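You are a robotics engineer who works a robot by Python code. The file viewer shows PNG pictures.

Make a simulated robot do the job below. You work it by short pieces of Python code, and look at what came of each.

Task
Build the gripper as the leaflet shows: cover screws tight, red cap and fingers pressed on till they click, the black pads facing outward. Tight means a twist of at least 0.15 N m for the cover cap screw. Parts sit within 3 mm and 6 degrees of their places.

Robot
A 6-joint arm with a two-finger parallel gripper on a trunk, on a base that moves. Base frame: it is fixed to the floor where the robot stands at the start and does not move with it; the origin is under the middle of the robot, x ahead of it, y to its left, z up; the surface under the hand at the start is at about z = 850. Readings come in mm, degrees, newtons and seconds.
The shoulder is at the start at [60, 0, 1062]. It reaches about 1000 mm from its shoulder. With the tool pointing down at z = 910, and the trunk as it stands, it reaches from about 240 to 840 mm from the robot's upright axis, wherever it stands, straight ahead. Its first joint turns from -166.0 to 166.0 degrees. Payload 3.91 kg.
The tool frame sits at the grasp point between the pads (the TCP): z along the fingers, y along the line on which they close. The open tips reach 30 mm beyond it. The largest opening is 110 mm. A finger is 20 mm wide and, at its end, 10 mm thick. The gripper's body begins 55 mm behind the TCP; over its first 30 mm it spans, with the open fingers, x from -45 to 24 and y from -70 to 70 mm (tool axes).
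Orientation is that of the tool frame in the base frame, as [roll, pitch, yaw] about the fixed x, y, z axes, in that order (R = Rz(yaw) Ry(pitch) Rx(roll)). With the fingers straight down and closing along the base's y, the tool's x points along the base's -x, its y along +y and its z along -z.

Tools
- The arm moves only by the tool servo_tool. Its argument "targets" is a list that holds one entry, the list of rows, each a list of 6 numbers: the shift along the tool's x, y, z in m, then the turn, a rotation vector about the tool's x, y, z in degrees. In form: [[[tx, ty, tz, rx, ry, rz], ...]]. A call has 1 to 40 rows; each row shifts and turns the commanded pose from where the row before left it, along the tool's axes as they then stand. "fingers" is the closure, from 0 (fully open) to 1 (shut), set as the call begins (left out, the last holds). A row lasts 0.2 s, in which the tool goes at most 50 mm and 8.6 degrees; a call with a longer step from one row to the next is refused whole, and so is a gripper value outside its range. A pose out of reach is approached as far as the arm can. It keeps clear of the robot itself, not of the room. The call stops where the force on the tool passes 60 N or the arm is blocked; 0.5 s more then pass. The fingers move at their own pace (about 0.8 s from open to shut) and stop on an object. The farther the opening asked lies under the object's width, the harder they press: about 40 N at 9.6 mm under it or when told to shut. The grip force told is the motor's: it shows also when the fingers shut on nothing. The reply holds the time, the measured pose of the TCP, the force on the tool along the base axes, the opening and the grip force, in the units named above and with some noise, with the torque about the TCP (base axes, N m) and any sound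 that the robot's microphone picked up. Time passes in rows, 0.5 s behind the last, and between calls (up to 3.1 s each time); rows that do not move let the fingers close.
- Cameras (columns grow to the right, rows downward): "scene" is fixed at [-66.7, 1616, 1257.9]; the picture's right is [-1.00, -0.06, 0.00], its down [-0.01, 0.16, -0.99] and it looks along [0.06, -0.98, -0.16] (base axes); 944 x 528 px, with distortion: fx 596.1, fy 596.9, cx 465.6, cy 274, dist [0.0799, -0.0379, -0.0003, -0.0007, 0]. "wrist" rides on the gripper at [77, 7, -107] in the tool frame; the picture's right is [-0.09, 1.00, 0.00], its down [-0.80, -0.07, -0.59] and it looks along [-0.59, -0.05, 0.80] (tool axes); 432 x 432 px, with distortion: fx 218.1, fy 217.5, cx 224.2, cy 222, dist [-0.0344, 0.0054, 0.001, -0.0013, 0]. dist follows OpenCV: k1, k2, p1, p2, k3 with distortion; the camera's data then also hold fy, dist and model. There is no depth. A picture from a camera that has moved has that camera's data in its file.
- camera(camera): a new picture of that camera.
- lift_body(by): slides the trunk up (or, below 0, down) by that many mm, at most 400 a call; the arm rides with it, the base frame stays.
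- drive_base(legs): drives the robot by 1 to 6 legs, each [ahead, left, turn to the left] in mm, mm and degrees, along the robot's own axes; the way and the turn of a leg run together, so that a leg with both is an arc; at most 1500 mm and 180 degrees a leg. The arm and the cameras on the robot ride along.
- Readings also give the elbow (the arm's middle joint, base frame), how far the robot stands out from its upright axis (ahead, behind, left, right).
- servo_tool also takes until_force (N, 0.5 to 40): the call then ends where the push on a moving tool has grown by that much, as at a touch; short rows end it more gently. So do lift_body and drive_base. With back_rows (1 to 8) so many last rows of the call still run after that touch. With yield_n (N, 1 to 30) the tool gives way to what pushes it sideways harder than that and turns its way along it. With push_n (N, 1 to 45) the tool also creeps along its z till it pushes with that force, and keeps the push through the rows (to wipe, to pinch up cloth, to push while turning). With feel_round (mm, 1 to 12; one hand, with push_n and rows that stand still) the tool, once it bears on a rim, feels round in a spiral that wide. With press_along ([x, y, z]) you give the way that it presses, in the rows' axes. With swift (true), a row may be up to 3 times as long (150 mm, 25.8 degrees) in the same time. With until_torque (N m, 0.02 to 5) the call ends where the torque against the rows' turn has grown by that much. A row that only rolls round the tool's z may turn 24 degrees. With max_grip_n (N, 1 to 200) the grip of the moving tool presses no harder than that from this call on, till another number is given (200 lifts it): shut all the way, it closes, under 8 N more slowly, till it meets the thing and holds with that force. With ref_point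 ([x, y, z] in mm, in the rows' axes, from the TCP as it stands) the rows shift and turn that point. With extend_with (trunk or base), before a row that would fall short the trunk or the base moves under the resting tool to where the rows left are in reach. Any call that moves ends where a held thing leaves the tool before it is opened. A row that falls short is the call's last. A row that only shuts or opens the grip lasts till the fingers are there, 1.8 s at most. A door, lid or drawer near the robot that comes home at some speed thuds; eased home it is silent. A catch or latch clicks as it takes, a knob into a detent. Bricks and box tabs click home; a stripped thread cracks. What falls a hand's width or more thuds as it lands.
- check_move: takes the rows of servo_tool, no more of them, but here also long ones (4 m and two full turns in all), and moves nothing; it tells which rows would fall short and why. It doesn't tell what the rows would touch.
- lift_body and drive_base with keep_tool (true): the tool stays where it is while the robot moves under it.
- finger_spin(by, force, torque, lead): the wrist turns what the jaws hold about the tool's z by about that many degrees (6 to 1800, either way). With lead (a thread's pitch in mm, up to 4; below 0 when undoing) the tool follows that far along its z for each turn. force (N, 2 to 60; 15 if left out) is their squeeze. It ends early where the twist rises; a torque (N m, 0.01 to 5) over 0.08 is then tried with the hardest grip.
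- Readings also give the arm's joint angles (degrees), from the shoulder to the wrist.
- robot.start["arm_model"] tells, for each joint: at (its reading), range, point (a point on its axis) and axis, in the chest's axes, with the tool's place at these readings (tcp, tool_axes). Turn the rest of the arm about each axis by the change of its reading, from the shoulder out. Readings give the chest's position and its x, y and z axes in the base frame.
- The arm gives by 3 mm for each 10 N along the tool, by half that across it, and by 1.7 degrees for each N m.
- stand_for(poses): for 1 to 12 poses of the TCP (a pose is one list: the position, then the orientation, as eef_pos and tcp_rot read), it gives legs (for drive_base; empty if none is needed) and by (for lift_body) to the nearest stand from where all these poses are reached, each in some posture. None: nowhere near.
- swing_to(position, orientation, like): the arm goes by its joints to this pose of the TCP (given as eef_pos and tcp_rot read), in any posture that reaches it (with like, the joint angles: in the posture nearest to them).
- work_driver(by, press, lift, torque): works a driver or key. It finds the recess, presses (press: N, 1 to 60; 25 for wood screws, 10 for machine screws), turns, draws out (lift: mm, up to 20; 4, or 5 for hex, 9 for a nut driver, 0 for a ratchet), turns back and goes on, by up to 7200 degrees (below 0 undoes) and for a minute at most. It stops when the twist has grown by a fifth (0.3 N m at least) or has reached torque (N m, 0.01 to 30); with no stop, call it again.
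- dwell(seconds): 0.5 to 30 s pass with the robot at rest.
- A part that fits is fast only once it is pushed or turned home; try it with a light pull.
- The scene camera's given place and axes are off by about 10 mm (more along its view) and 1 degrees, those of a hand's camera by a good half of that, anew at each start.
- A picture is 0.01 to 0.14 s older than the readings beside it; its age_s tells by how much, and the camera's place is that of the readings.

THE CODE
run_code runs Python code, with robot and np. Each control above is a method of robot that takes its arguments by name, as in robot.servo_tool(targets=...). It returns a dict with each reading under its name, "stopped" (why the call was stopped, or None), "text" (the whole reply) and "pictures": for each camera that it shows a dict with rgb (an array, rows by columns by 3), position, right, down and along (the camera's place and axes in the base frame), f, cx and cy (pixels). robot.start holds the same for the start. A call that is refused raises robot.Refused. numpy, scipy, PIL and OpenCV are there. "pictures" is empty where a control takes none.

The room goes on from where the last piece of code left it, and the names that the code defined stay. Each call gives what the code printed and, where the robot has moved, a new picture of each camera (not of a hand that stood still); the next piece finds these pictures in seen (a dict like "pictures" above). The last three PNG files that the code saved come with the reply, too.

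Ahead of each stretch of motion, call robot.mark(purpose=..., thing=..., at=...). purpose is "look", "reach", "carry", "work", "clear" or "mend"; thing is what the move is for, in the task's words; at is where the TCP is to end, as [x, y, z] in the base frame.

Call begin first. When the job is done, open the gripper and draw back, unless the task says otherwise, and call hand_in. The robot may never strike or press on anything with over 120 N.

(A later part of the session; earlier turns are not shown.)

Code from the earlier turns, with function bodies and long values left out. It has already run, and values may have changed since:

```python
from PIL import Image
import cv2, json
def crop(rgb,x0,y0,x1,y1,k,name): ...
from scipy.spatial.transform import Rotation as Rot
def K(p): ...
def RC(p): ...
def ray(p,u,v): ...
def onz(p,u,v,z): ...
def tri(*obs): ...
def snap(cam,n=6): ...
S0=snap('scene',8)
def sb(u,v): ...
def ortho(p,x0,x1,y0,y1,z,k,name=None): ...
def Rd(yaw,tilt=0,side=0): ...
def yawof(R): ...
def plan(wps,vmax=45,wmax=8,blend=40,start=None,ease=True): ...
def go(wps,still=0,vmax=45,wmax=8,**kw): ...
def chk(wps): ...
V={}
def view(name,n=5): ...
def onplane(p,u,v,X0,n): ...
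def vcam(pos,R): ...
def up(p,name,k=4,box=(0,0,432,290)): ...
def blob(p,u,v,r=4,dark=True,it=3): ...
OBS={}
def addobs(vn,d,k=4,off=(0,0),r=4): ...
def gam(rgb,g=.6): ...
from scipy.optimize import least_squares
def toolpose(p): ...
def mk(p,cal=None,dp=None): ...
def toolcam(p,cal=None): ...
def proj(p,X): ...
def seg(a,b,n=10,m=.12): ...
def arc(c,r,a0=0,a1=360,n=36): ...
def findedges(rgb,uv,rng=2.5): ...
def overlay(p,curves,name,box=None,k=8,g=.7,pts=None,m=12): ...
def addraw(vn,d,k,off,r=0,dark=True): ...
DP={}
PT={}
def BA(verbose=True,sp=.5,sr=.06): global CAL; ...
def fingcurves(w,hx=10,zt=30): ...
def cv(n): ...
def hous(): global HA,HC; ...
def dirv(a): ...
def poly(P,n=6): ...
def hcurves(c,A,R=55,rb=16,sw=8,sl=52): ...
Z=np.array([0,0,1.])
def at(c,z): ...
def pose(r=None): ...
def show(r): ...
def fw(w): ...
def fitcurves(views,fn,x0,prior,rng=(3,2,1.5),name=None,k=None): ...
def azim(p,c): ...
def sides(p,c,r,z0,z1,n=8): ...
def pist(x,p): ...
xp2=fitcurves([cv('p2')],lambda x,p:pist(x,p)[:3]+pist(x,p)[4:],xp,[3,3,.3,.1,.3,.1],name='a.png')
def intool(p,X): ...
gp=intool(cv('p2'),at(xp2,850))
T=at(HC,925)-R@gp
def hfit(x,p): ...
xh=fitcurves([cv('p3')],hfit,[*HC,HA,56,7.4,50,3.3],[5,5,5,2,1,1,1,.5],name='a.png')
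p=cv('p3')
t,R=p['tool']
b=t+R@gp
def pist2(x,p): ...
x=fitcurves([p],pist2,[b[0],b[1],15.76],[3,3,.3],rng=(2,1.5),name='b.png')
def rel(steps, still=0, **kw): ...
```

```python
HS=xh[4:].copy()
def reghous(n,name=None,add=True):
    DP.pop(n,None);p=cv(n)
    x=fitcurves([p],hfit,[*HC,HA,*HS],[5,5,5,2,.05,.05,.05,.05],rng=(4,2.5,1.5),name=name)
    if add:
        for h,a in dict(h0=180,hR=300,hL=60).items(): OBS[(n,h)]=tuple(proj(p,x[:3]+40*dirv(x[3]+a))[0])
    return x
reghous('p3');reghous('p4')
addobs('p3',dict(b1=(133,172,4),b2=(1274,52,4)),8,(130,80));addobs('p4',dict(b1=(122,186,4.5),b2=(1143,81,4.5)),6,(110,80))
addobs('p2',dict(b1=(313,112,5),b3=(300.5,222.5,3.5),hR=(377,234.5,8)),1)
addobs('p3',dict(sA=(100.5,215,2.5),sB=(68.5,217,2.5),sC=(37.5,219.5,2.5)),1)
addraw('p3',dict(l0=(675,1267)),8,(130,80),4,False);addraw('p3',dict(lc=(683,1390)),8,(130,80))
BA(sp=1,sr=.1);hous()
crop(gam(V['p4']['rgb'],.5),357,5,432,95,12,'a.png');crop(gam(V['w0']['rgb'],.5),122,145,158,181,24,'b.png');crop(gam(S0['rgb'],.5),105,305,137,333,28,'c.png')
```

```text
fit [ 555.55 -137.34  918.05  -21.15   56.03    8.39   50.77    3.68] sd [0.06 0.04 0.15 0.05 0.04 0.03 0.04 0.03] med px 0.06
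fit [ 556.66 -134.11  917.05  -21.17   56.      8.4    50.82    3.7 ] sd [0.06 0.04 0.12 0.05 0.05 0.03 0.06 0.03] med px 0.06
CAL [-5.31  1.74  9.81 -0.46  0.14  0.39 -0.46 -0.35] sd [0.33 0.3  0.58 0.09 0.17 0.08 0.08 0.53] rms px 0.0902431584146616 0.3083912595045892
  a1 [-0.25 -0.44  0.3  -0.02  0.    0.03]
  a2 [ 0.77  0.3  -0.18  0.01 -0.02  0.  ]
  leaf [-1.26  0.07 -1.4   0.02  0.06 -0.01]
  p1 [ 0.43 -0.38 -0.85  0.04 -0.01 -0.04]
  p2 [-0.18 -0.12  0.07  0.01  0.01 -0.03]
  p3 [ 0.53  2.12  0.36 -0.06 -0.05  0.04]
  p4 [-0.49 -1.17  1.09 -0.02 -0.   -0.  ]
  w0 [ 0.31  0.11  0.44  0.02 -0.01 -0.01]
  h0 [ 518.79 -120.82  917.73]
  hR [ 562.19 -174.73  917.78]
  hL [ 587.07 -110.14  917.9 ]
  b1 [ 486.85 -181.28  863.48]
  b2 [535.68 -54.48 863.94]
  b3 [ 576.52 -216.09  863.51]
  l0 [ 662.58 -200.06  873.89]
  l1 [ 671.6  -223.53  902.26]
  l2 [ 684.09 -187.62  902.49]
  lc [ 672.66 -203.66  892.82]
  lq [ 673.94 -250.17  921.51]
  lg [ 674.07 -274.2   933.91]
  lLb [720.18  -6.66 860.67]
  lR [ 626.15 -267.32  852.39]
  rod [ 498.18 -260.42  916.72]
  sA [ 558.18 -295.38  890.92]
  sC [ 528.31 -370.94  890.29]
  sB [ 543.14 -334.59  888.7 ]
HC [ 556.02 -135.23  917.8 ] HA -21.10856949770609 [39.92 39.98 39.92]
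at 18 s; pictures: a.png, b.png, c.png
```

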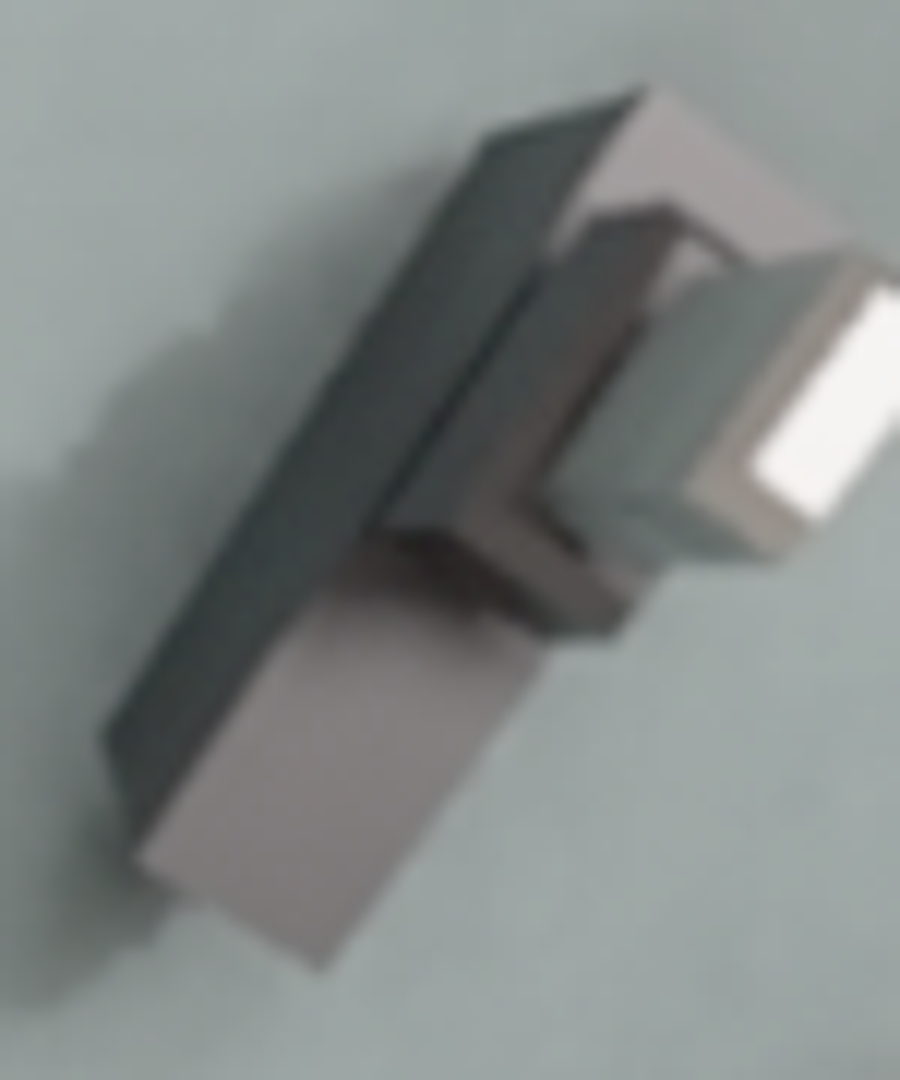

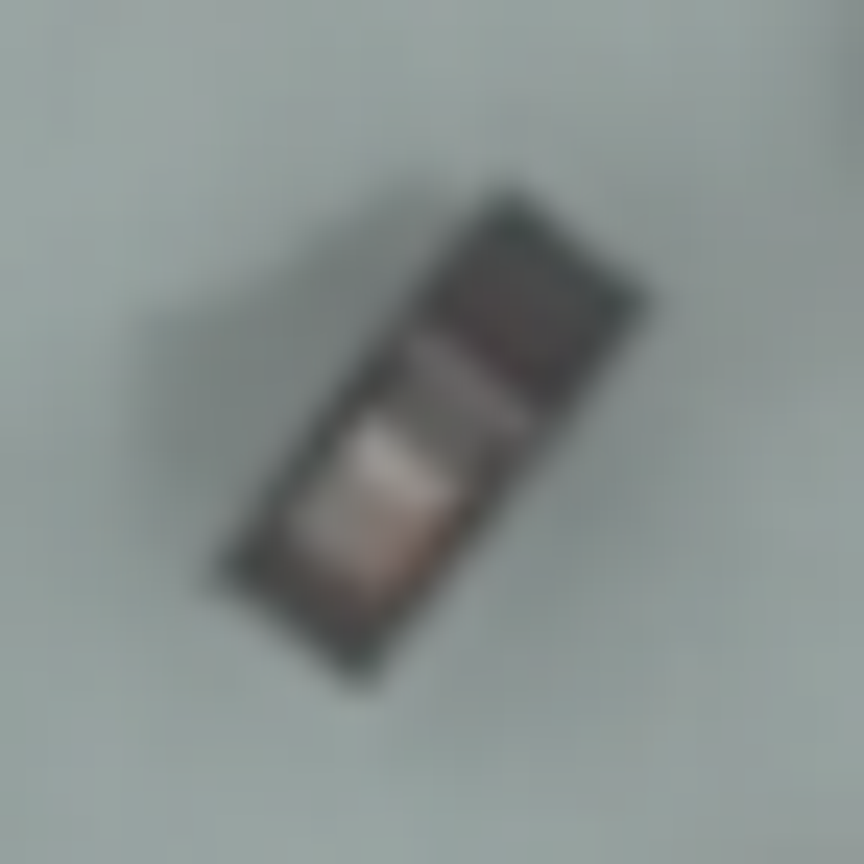

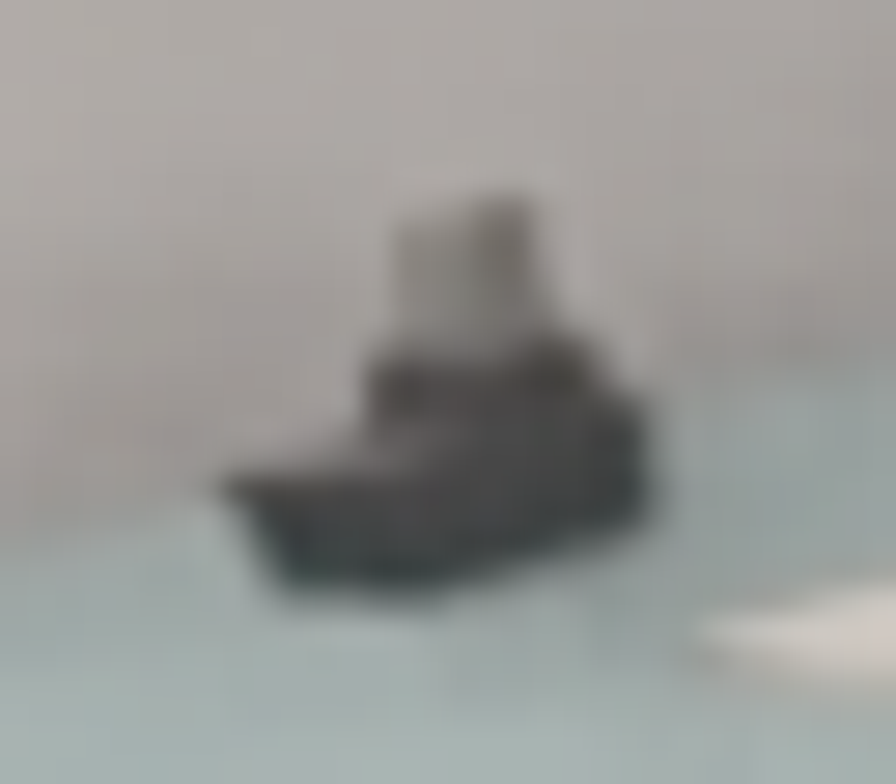

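```python
def cp(u,v,k,off): return (off[0]+(u+.5)/k-.5,off[1]+(v+.5)/k-.5)
P3,P4,PW=cv('p3'),cv('p4'),cv('w0')
a=lambda u,v:(P4,*cp(u,v,12,(357,5)));b_=lambda u,v:(PW,*cp(u,v,24,(122,145)));c_=lambda u,v:(P3,*cp(u,v,14,(335,10)))
print('noseR',tri(a(135,858),b_(200,578),c_(142,872)));print('noseL',tri(a(320,975),b_(365,700),c_(328,985)))
print('backR bottom',tri(a(485,135),b_(505,175),c_(458,180)));print('top',tri(b_(368,535),c_(757,432)))
print('nose bottom',onz(*a(98,738),849),'back top',onz(*a(652,83),864))
def jawpts(x,S):
    c=np.array([x[0],x[1],x[2]]);e,t=dirv(x[3]),dirv(x[3]+90)
    return lambda a,b,z:c+a*e+b*t+z*Z
JS=np.array([12,31,23,8,15,8.5,7,23,6,4.5,38,4.5,3.])
def jawwire(x,S):
    f=jawpts(x,S);a,b,c,w,h,bl,bw,bh,tl,tw,th,ul,uw=S;cs=[]
    for s in(1,-1): cs.append(poly([f(a,s*w,0),f(a,s*w,h),f(-b,s*w,h),f(-c,s*w,0),f(a,s*w,0)]))
    cs+=[poly([f(a,w,h),f(a,-w,h)]),poly([f(-b,w,h),f(-b,-w,h)]),poly([f(a,w,0),f(a,-w,0)])]
    for l,w_,z in((bl,bw,bh),(tl,tw,th-2),(ul,uw,th)): cs.append(poly([f(l,w_,z),f(l,-w_,z),f(-l,-w_,z),f(-l,w_,z),f(l,w_,z)]))
    return cs
```

```text
noseR (array([547.01,  -3.93, 862.22]), [0.1, 0.1, 0.01])
noseL (array([558.98,   6.45, 862.48]), [0.1, 0.18, 0.08])
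backR bottom (array([520.76,  26.56, 847.98]), [0.11, 0.11, 0.14])
top (array([535.82,  21.75, 885.31]), [0.71, 0.71])
nose bottom [542.43   1.08 849.  ] back top [520.14  25.58 864.  ]
at 18 s; pictures: none, as the robot has not moved
```

```python
ZT=848.
JS=np.array([13,27,20.5,8,14.4,8.5,7,22.5,6,4.5,37,4.5,3.])
xj=np.array([535.4,21.7,ZT,130.7])
overlay(P3,jawwire(xj,JS),'a.png',g=.5)
ortho(PW,605,745,140,280,ZT+6,7,'b.png')
# leaflet top view rectified
L=np.array([PT[n] for n in('l0','l1','l2','lc','lq','lg','lLb','lR')]);nl_=np.linalg.svd(L-L.mean(0))[2][2]
pl=cv('leaf');Q=[onplane(pl,*OBS[('leaf',n)],L.mean(0),nl_) for n in('l0','l1','l2')];c=np.mean(Q,0);print([np.linalg.norm(q-c) for q in Q])
sc=np.mean([np.linalg.norm(q-c) for q in Q])/40;e1=(c-Q[0]);e1/=np.linalg.norm(e1);e2=np.cross(nl_,e1)
g=np.arange(-62,62,1/8);A,B=np.meshgrid(g,g);uv=proj(pl,c+sc*(-B.reshape(-1,1)*e1+A.reshape(-1,1)*e2)).astype(np.float32)
Image.fromarray(gam(cv2.remap(pl['rgb'],uv[:,0].reshape(A.shape),uv[:,1].reshape(A.shape),cv2.INTER_CUBIC))).save('c.png')
```

```text
a.png box (330, 7, 409, 92) k 14
[np.float64(21.865703186028462), np.float64(22.031924377772015), np.float64(21.90890668215901)]
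at 18 s; pictures: a.png, b.png, c.png
```

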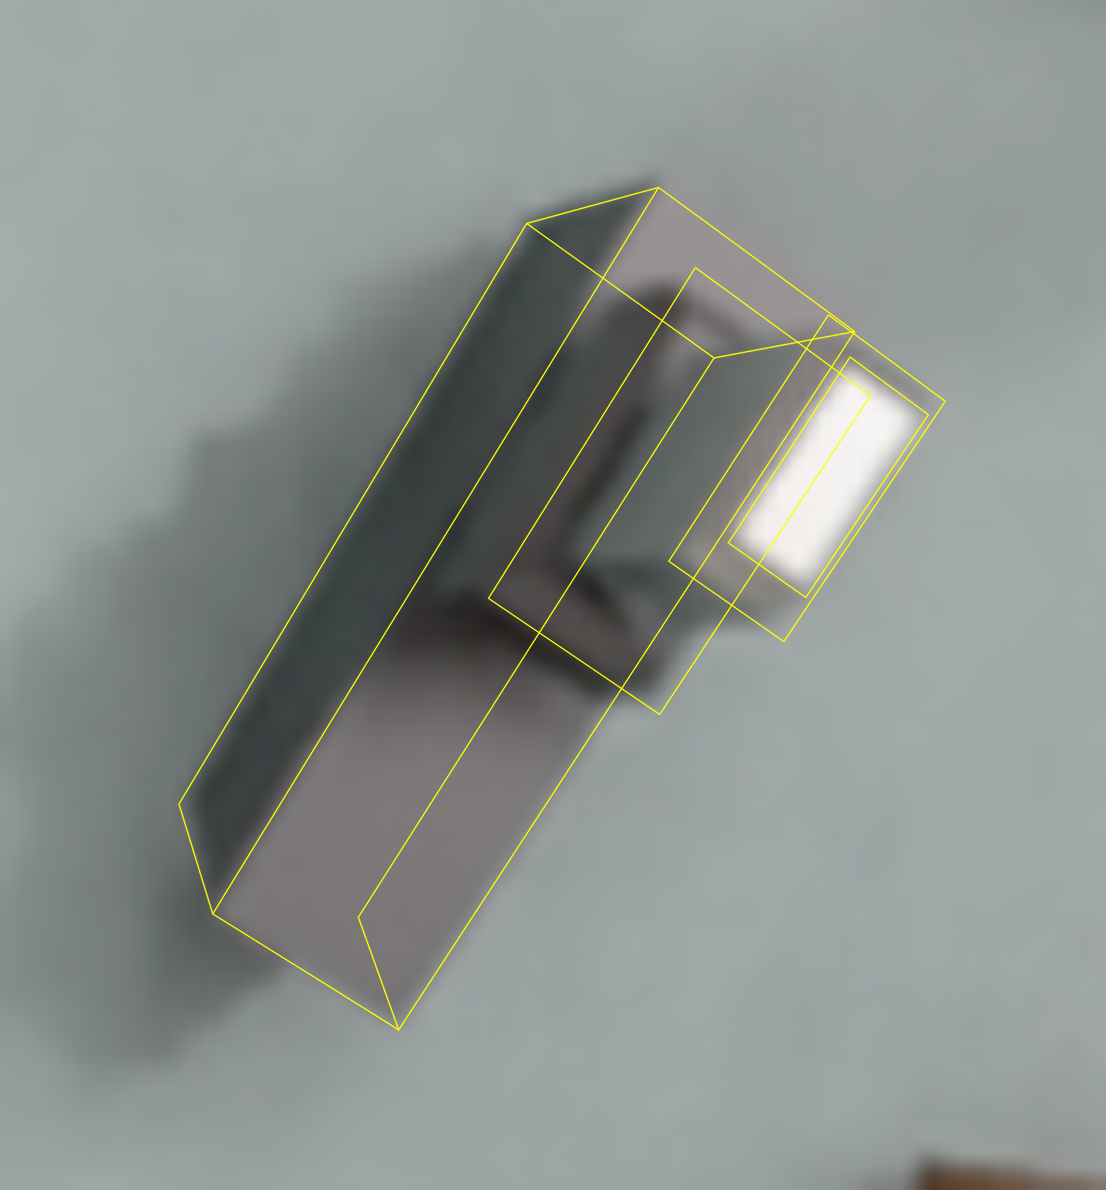

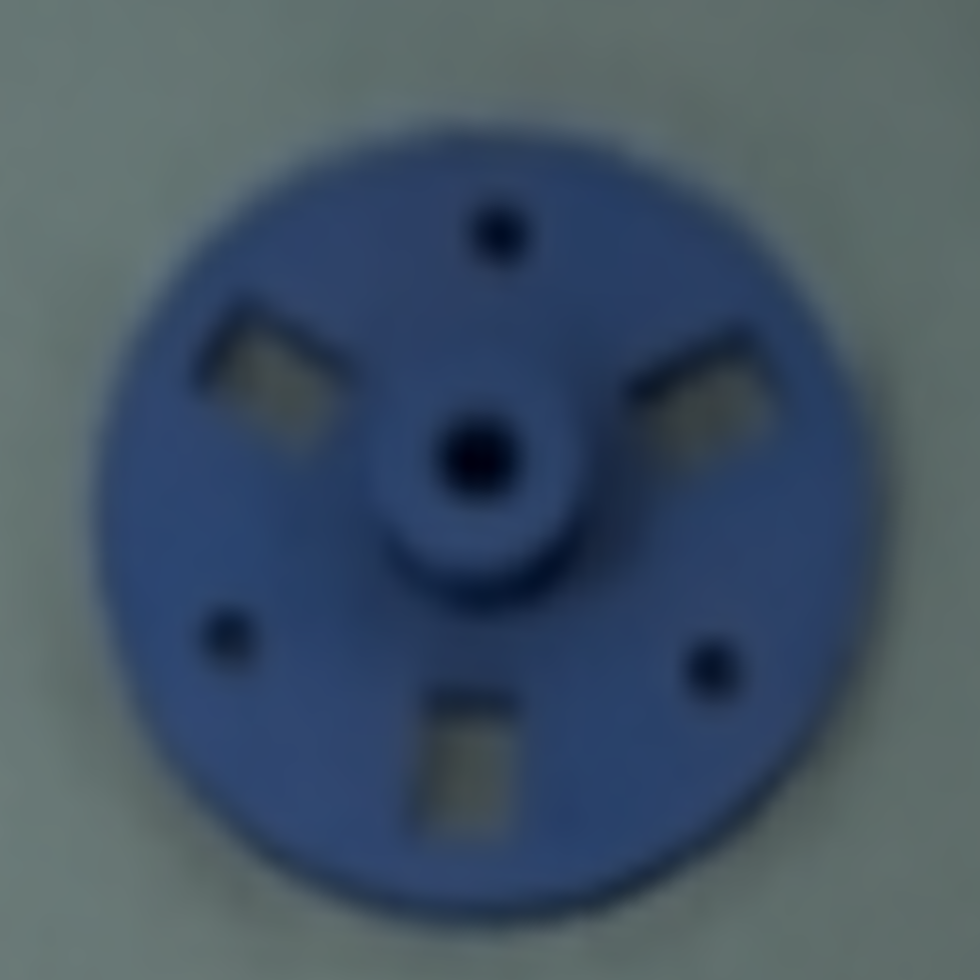

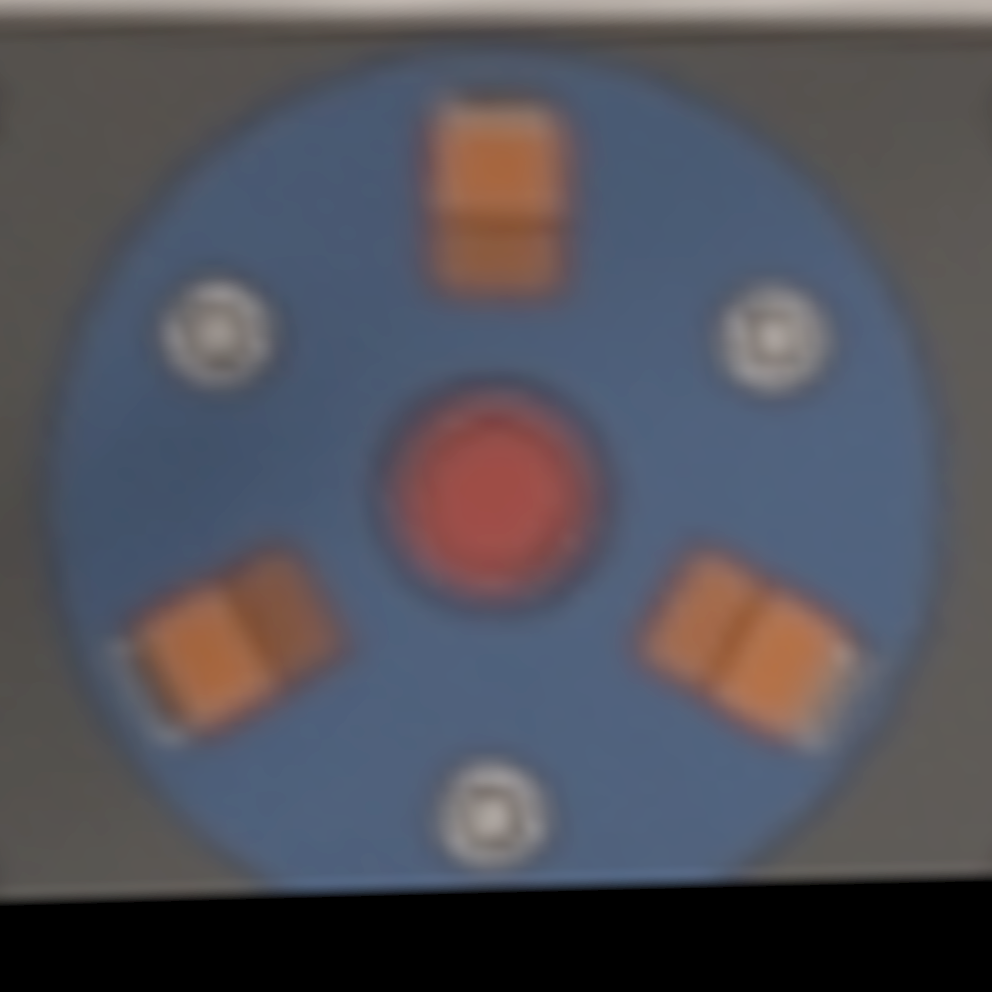

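```python
robot.mark(purpose='clear',thing='piston',at=[556,-135,995])
robot.servo_tool(targets=[[[0.]*6]],fingers=fw(32))
p,R=pose()
robot.mark(purpose='reach',thing='first jaw',at=[535.4,21.7,903])
Rj=Rd(-49.3)
go([(at(p,990),R,25),((553,-110,1003),Rd(-27)),((539,0,985),Rd(-45)),((535.4,21.7,930),Rj,30)],still=2)
view('j1')
overlay(cv('j1'),jawwire(xj,JS),'a.png',g=.5,m=25)
```

```text
t 21.3 p [534.85  22.94 929.29] eef [535.4, 24.0, 929.3] yaw -49.5 z [-0.2 -0.4] F [-0.5, -0.6, 0.6] T [-0.01, -0.01, 0.02] w 32.2 g 0.1 stop: None
    mean force: [-0.08, 0.23, -0.04] | joint angles: [-10.8, 40.9, 0.0, 92.7, -0.4, 46.5, 60.6] | joints allow a turn about the tool's z of: [110.0, -230.0]
a.png box (183, 127, 257, 228) k 11
at 21 s; pictures: scene, wrist, a.png
```

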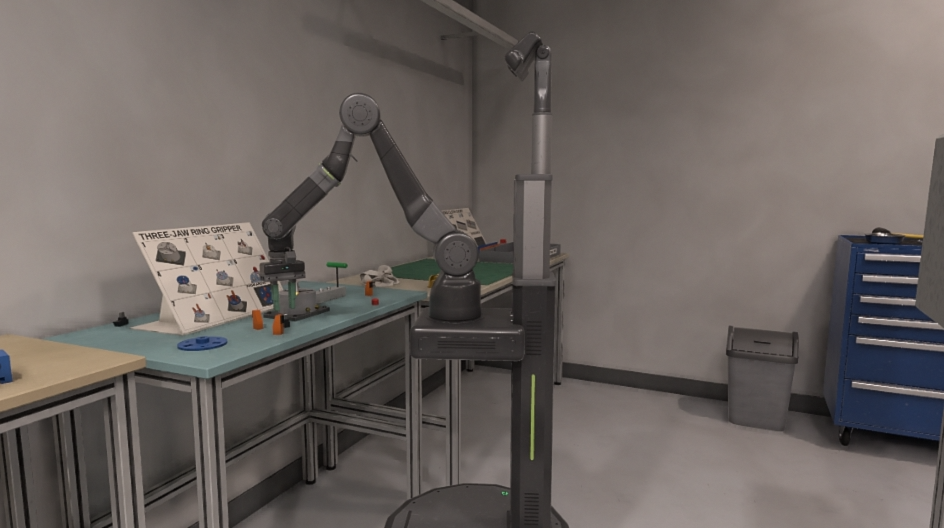

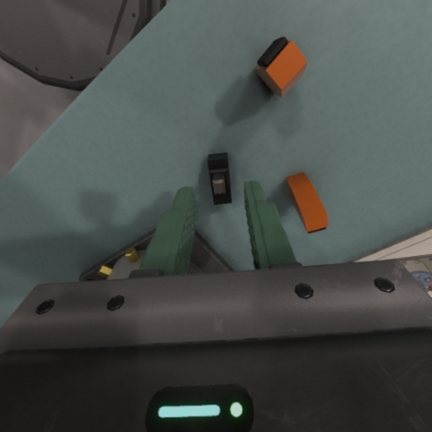

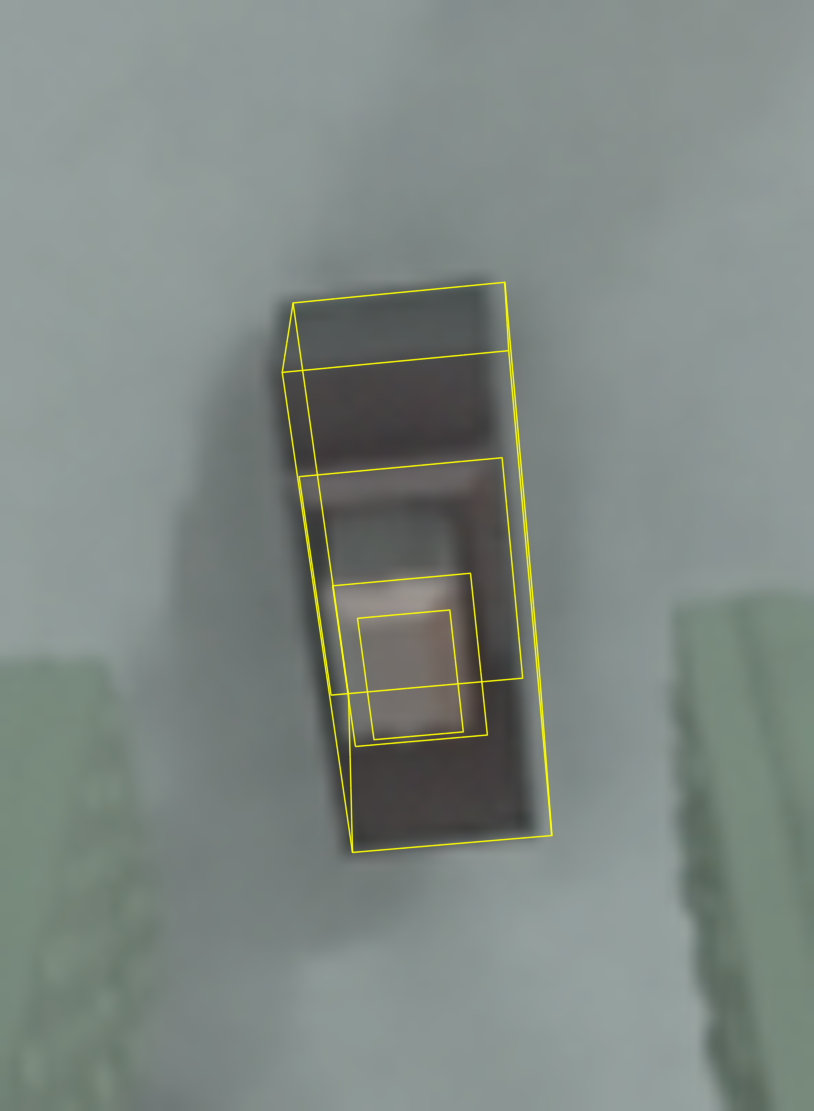

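```python
from scipy.spatial import ConvexHull
JS=np.array([13,27,20.5,8,14.4,8.,6.5,21,6,4.2,37,4.3,2.5])
def jawbody(x):
    f=jawpts(x,JS);a,b,c,w,h=JS[:5]
    return np.array([f(u,s*w,z) for s in(1,-1) for u,z in((a,0),(a,h),(-b,h),(-c,0))])
def fingermask(p):
    tc=toolcam(p);m=np.zeros(p['rgb'].shape[:2],np.uint8);h=p['width']/2
    for s in(1,-1):
        for (y1,z0,z1) in((10.5,30,5),(16,12,-55)):
            P=np.array([(x,s*(h+y),z) for x in(10.5,-10.5) for y in(-.3,y1) for z in(z0,z1)]);u=proj(tc,P)
            cv2.fillConvexPoly(m,u[ConvexHull(u).vertices].round().astype(np.int32),1)
    cv2.fillConvexPoly(m,np.array([[0,284],[432,253],[432,432],[0,432]]),1)
    return cv2.dilate(m,np.ones((5,5),np.uint8))>0
def fitcurves(views,fn,x0,prior,rng=(3,2,1.5),name=None,m=12,quiet=False):
    x0=np.array(x0,float);x=x0.copy();Ms=[fingermask(p) if 'width' in p else None for p in views]
    for r in rng:
        E=[]
        for p,M in zip(views,Ms):
            Ep=[]
            for c in fn(x,p):
                u=proj(p,c);e,n,ok=findedges(p['rgb'],u,r)
                if M is not None:
                    for q in(u,e):
                        i=np.clip(q.round().astype(int),0,431);ok=ok&~M[i[:,1],i[:,0]]
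                Ep.append((e,n,ok))
            E.append(Ep)
        def f(x): return np.concatenate([((proj(p,c)-e)*n).sum(1)*ok/.3 for p,Ep in zip(views,E) for c,(e,n,ok) in zip(fn(x,p),Ep)]+[(x-x0)/prior])
        s=least_squares(f,x,loss='cauchy',f_scale=1.5 if r<3 else 3);x=s.x
    sd=np.sqrt(np.diag(np.linalg.pinv(s.jac.T@s.jac)))
    if not quiet: print('fit',x,'sd',sd,'med px %.2f'%(np.median(abs(s.fun[s.fun!=0]))*.3))
    if name: overlay(views[0],fn(x,views[0]),name,pts=np.vstack([e[ok] for e,n,ok in E[0]]),m=m,g=.55)
    return x
def hullfn(vf,x0,views):
    H={}
    for p in views:
        u=proj(p,vf(x0));v=ConvexHull(u).vertices;H[id(p)]=[(i,j,max(3,int(np.linalg.norm(u[i]-u[j])/2))) for i,j in zip(v,np.roll(v,-1)) if np.linalg.norm(u[i]-u[j])>4]
    def fn(x,p):
        P=vf(x);return [seg(P[i],P[j],n,.15) for i,j,n in H[id(p)]]
    return fn
p=cv('j1');x=fitcurves([p],hullfn(jawbody,xj,[p]),xj,[5,5,.3,5],name='a.png')
t,R=p['tool'];d=at(x,ZT+24+30)-t;print(d,x[3]-180-yawof(R))
rel([(d[0],d[1],d[2]*.6,2,x[3]-180-yawof(R)),(0,0,d[2]*.4,2)],still=1)
def shut(**kw): return show(robot.servo_tool(targets=[[[0.]*6]],fingers=1,**kw))
shut()
view('j2');p=cv('j2');x2=fitcurves([p],hullfn(jawbody,x,[p]),x,[5,5,.3,5],name='b.png',m=25)
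```

```text
fit [534.4   21.17 848.27 130.8 ] sd [0.1  0.16 0.37 0.24] med px 0.14
a.png box (194, 140, 243, 215) k 14
[ -0.45  -1.77 -27.29] 0.26030497906886296
t 22.4 p [534.28  19.28 902.69] eef [535.6, 18.5, 903.0] yaw -49.1 z [-0.2 -0.3] F [-0.6, 0.4, -0.3] T [-0.02, 0.04, -0.02] w 32.2 g 0.0 stop: None
    joint angles: [-10.3, 43.9, 0.0, 93.3, -0.4, 43.0, 59.6] | joints allow a turn about the tool's z of: [110.0, -230.0]
t 23.4 p [536.07  20.13 904.07] eef [534.6, 19.2, 904.0] yaw -49.0 z [-0.  -0.3] F [1.0, -1.0, 2.4] T [-0.01, -0.07, 0.0] w 7.1 g 40.6 stop: None
    mean force: [0.15, 0.15, 0.98] | joint angles: [-10.4, 43.8, 0.0, 93.4, -0.4, 42.7, 59.7] | joints allow a turn about the tool's z of: [110.0, -230.0]
fit [534.65  20.94 848.34 130.04] sd [0.11 0.12 0.3  0.71] med px 0.04
b.png box (180, 135, 257, 242) k 11
at 23 s; pictures: scene, wrist, a.png, b.png
```

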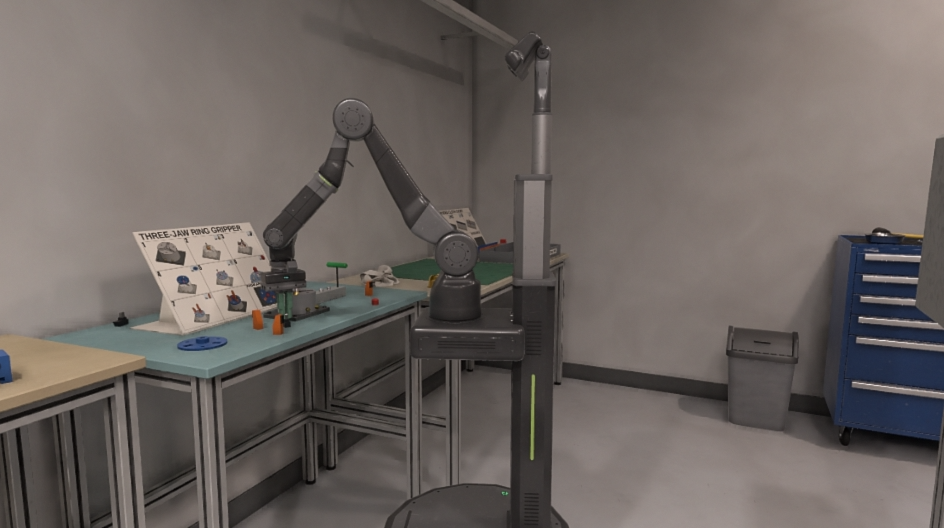

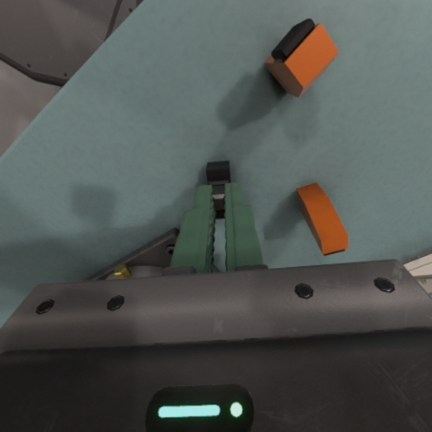

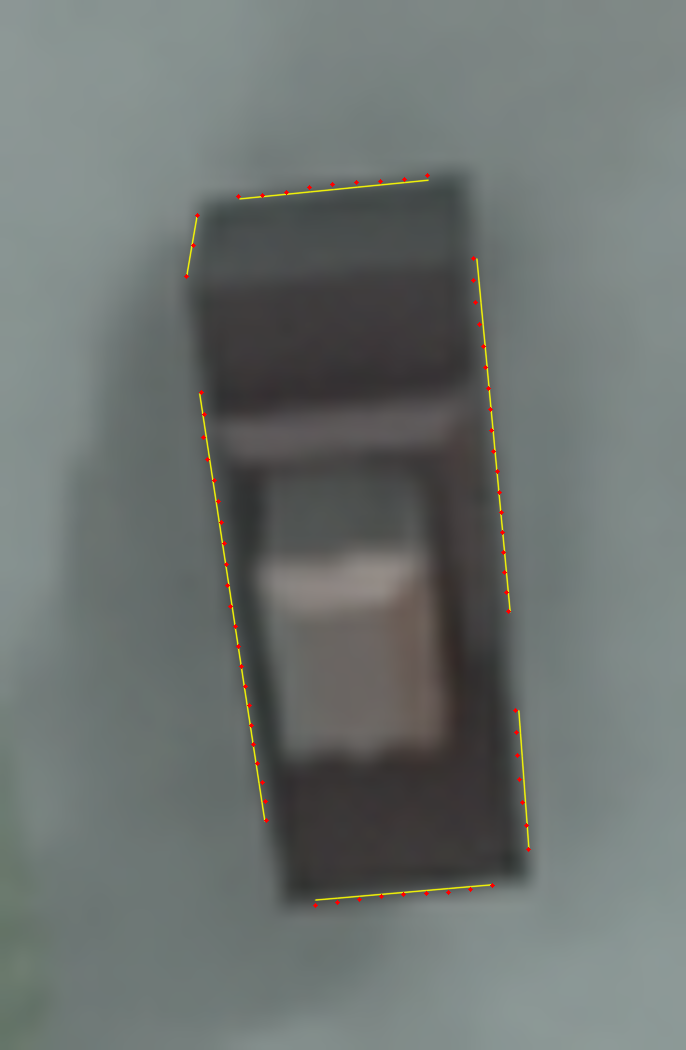

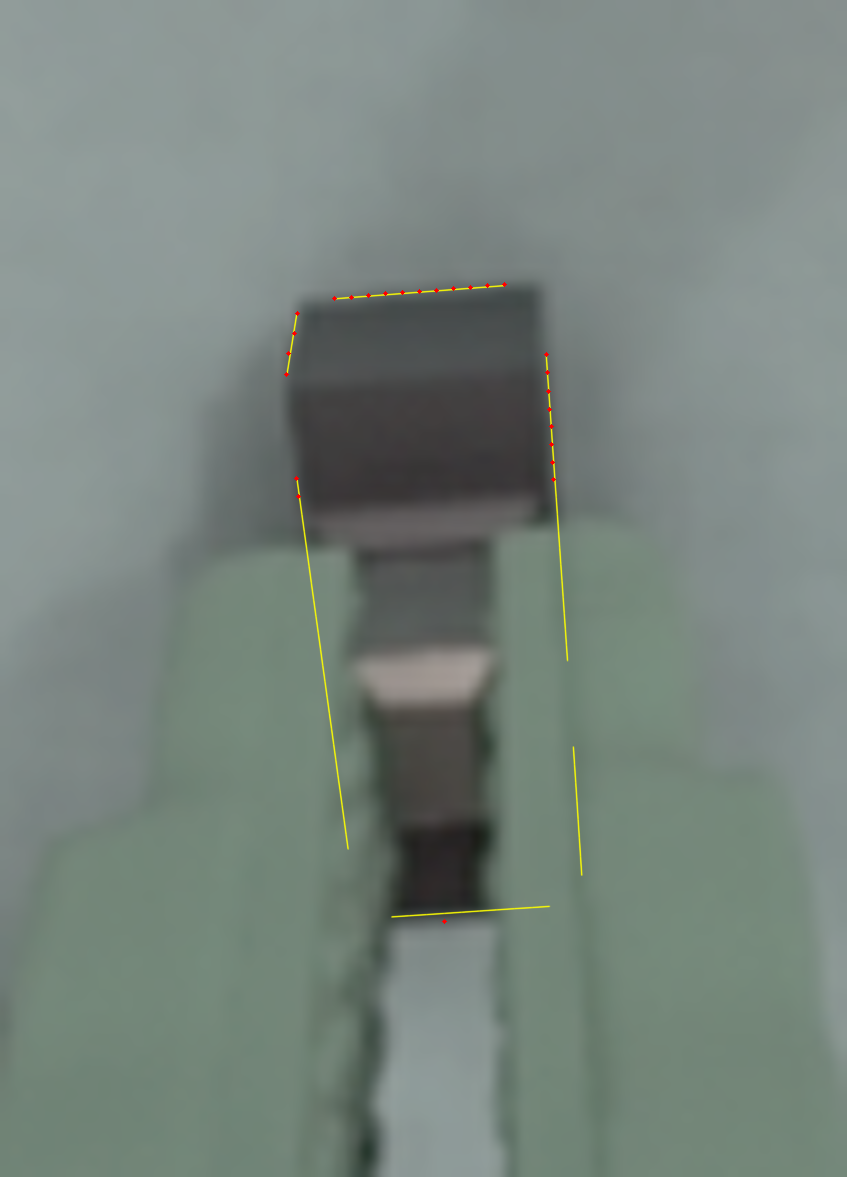

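```python
JS[1]=27.6;JS[3]=7.9
gj=intool(cv('j2'),x2[:3]);print(gj)
A=HA+120;R=Rd(A-180);T=HC+36*dirv(A)+5*Z-R@gj
robot.mark(purpose='carry',thing='first jaw',at=[float(v) for v in T-20*Z])
p,R1=pose()
go([(p+25*Z,R1,25),(at(p+.25*(T-p),988),Rd(-60)),(at(p+.7*(T-p),997),Rd(-75)),(T+8*Z,R),(T,R,10)],still=3)
def jawalign(n,A,g,flip=0):
    view(n);p=cv(n);t,R=p['tool']
    def hf(x,p):
        c=np.array(x[:3]);B=x[3];cs=[arc(c,56,A+30,A+110,20),arc(c,56,A-110,A-30,20)] if not flip else [arc(c,56,A+60,A+140,20),arc(c,56,A-140,A-60,20)]
        for a in(B,B+120,B+240):
            cs.append(arc(c-dirv(a)*40,3.69,0,340,18))
            if abs((a-A+180)%360-180)>30:
                e,t=dirv(a),dirv(a+90);sw,sl=8.4,50.8;cs+=[seg(c+e*20+t*sw,c+e*sl+t*sw),seg(c+e*sl+t*sw,c+e*sl-t*sw,6,.2),seg(c+e*sl-t*sw,c+e*20-t*sw)]
        return cs
    h=fitcurves([p],hf,[*HC,HA],[5,5,3,1],rng=(4,2.5,1.5),name='a.png')
    b=t+R@g;x0=np.r_[b,yawof(R)+180+flip]
    x=fitcurves([p],hullfn(jawbody,x0,[p]),x0,[1,1,.1,.5],rng=(1.5,),name='b.png',m=30)
    d=h[:3]+36*dirv(A+h[3]-HA)-b
    print('held shift',x[:3]-b,'d',d,'radial',d@dirv(A),'lat',d@dirv(A+90),'dyaw',(A+h[3]-HA-x0[3]+180)%360-180)
    return d
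d=jawalign('j3',A,gj)
```

```text
[ 1.78 -0.31 55.72]
t 25.7 p [ 549.66 -102.91  974.91] eef [551.7, -102.2, 976.4] yaw -81.3 z [-0.2 -0. ] F [-0.4, 0.1, -1.2] T [-0.02, 0.0, -0.01] w 7.1 g 39.5 stop: None
    mean force: [0.31, 0.15, -0.95] | joint angles: [4.3, 38.6, 0.0, 86.3, -0.1, 55.2, 76.9] | joints allow a turn about the tool's z of: [90.0, -250.0]
fit [ 553.81 -135.53  916.64  -21.28] sd [0.04 0.08 0.13 0.09] med px 0.05
a.png box (145, 143, 301, 262) k 7
fit [ 548.93 -100.94  919.2    98.58] sd [0.08 0.08 0.1  0.44] med px 0.08
b.png box (175, 130, 262, 248) k 10
held shift [0.   0.26 0.01] d [-0.57  1.26 -2.56] radial 1.3325477147172597 lat 0.37198845695147226 dyaw -0.0005905628852360678
at 26 s; pictures: scene, wrist, a.png, b.png
```

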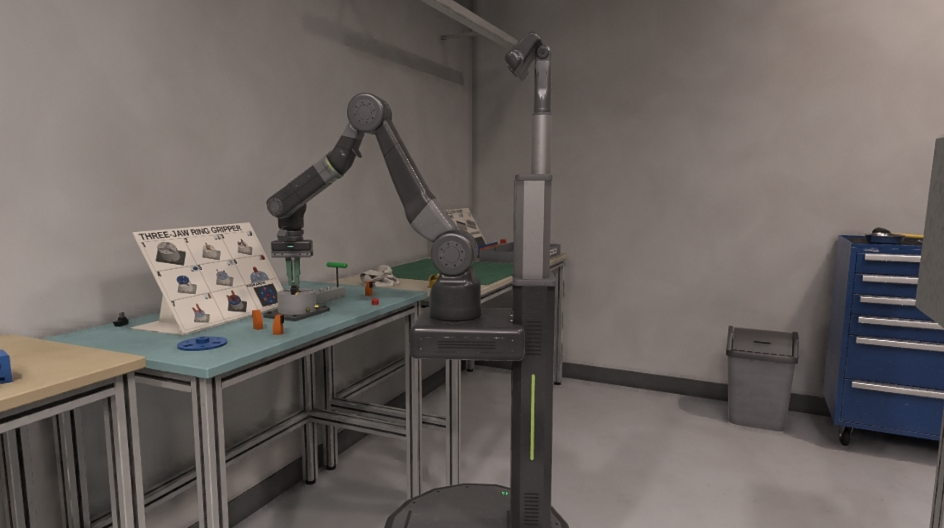

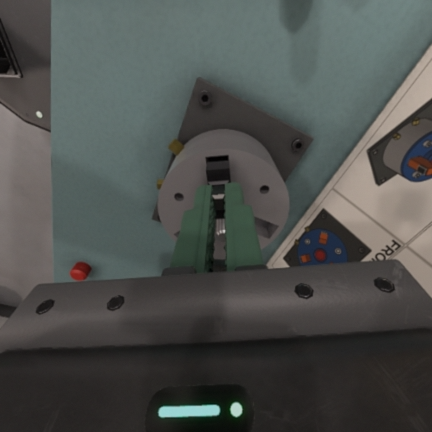

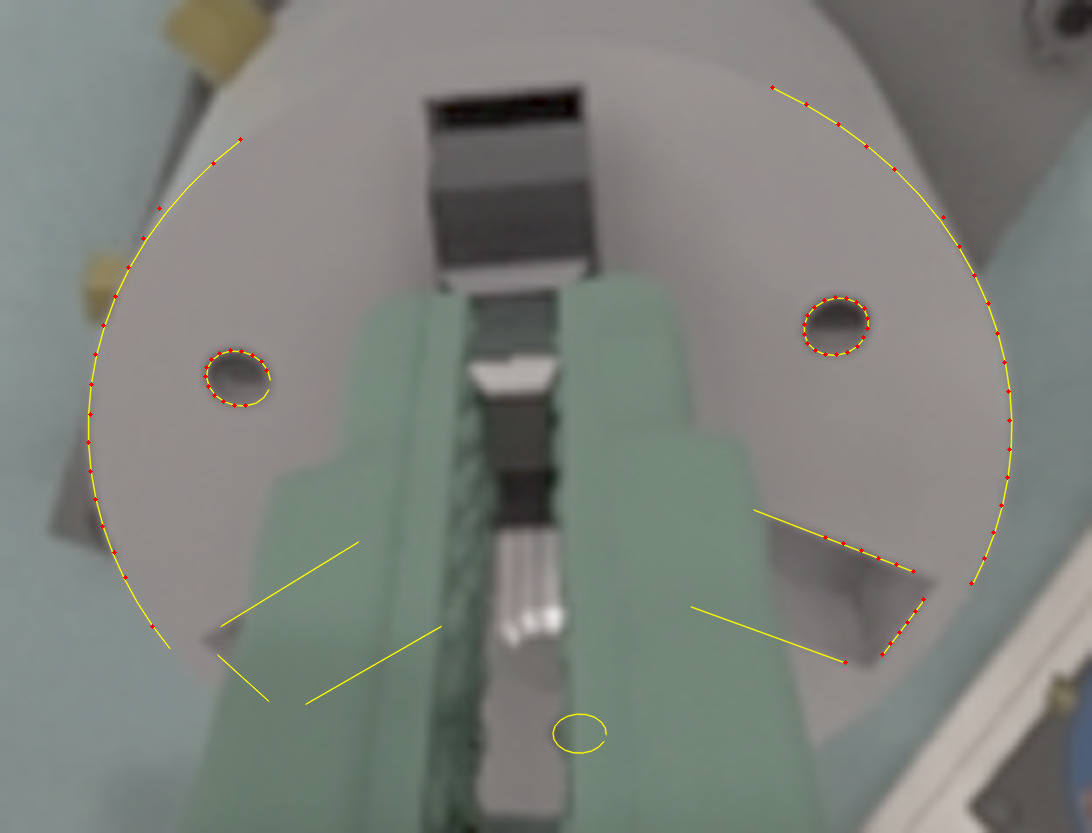

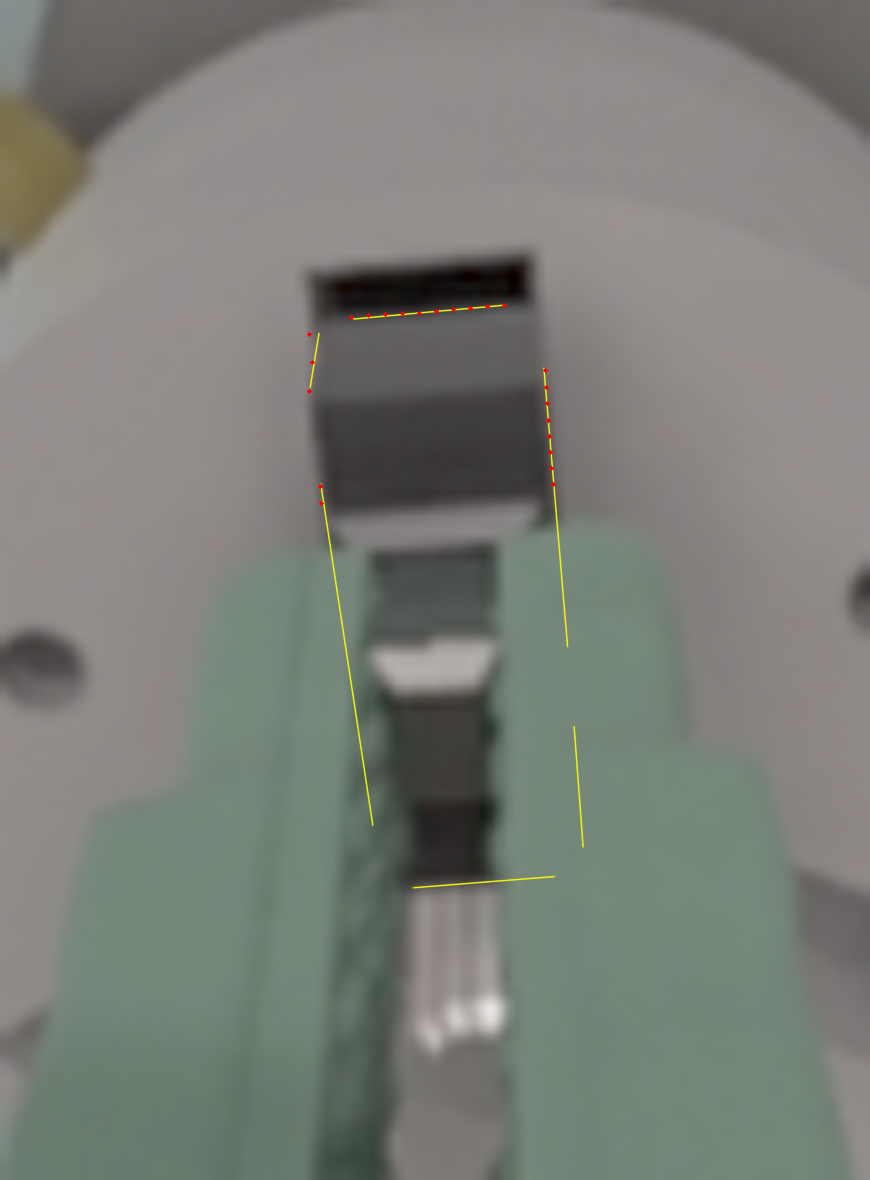

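```python
rel([(-.5,1.2,-.5,2),(0,0,-5,3),(0,0,-15,5)],until_force=6)
d=jawalign('j4',A,gj)
```

```text
t 28.0 p [ 548.56 -101.2   956.88] eef [549.0, -101.7, 957.4] yaw -81.2 z [-0.2 -0.1] F [0.7, -0.4, 0.6] T [-0.04, -0.02, 0.01] w 7.1 g 40.1 stop: None
    joint angles: [4.1, 40.2, 0.0, 87.3, -0.2, 52.5, 77.2] | joints allow a turn about the tool's z of: [90.0, -250.0]
fit [ 553.91 -135.75  917.41  -21.1 ] sd [0.04 0.08 0.11 0.09] med px 0.09
a.png box (141, 155, 307, 277) k 7
fit [548.42 -99.3  901.17  98.88] sd [0.09 0.09 0.1  0.45] med px 0.12
b.png box (176, 130, 263, 248) k 10
held shift [0.63 0.25 0.01] d [ 0.55 -0.63 16.25] radial -0.7062053904530287 lat -0.4486839324175798 dyaw 0.06909035974243238
at 28 s; pictures: scene, wrist, a.png, b.png
```

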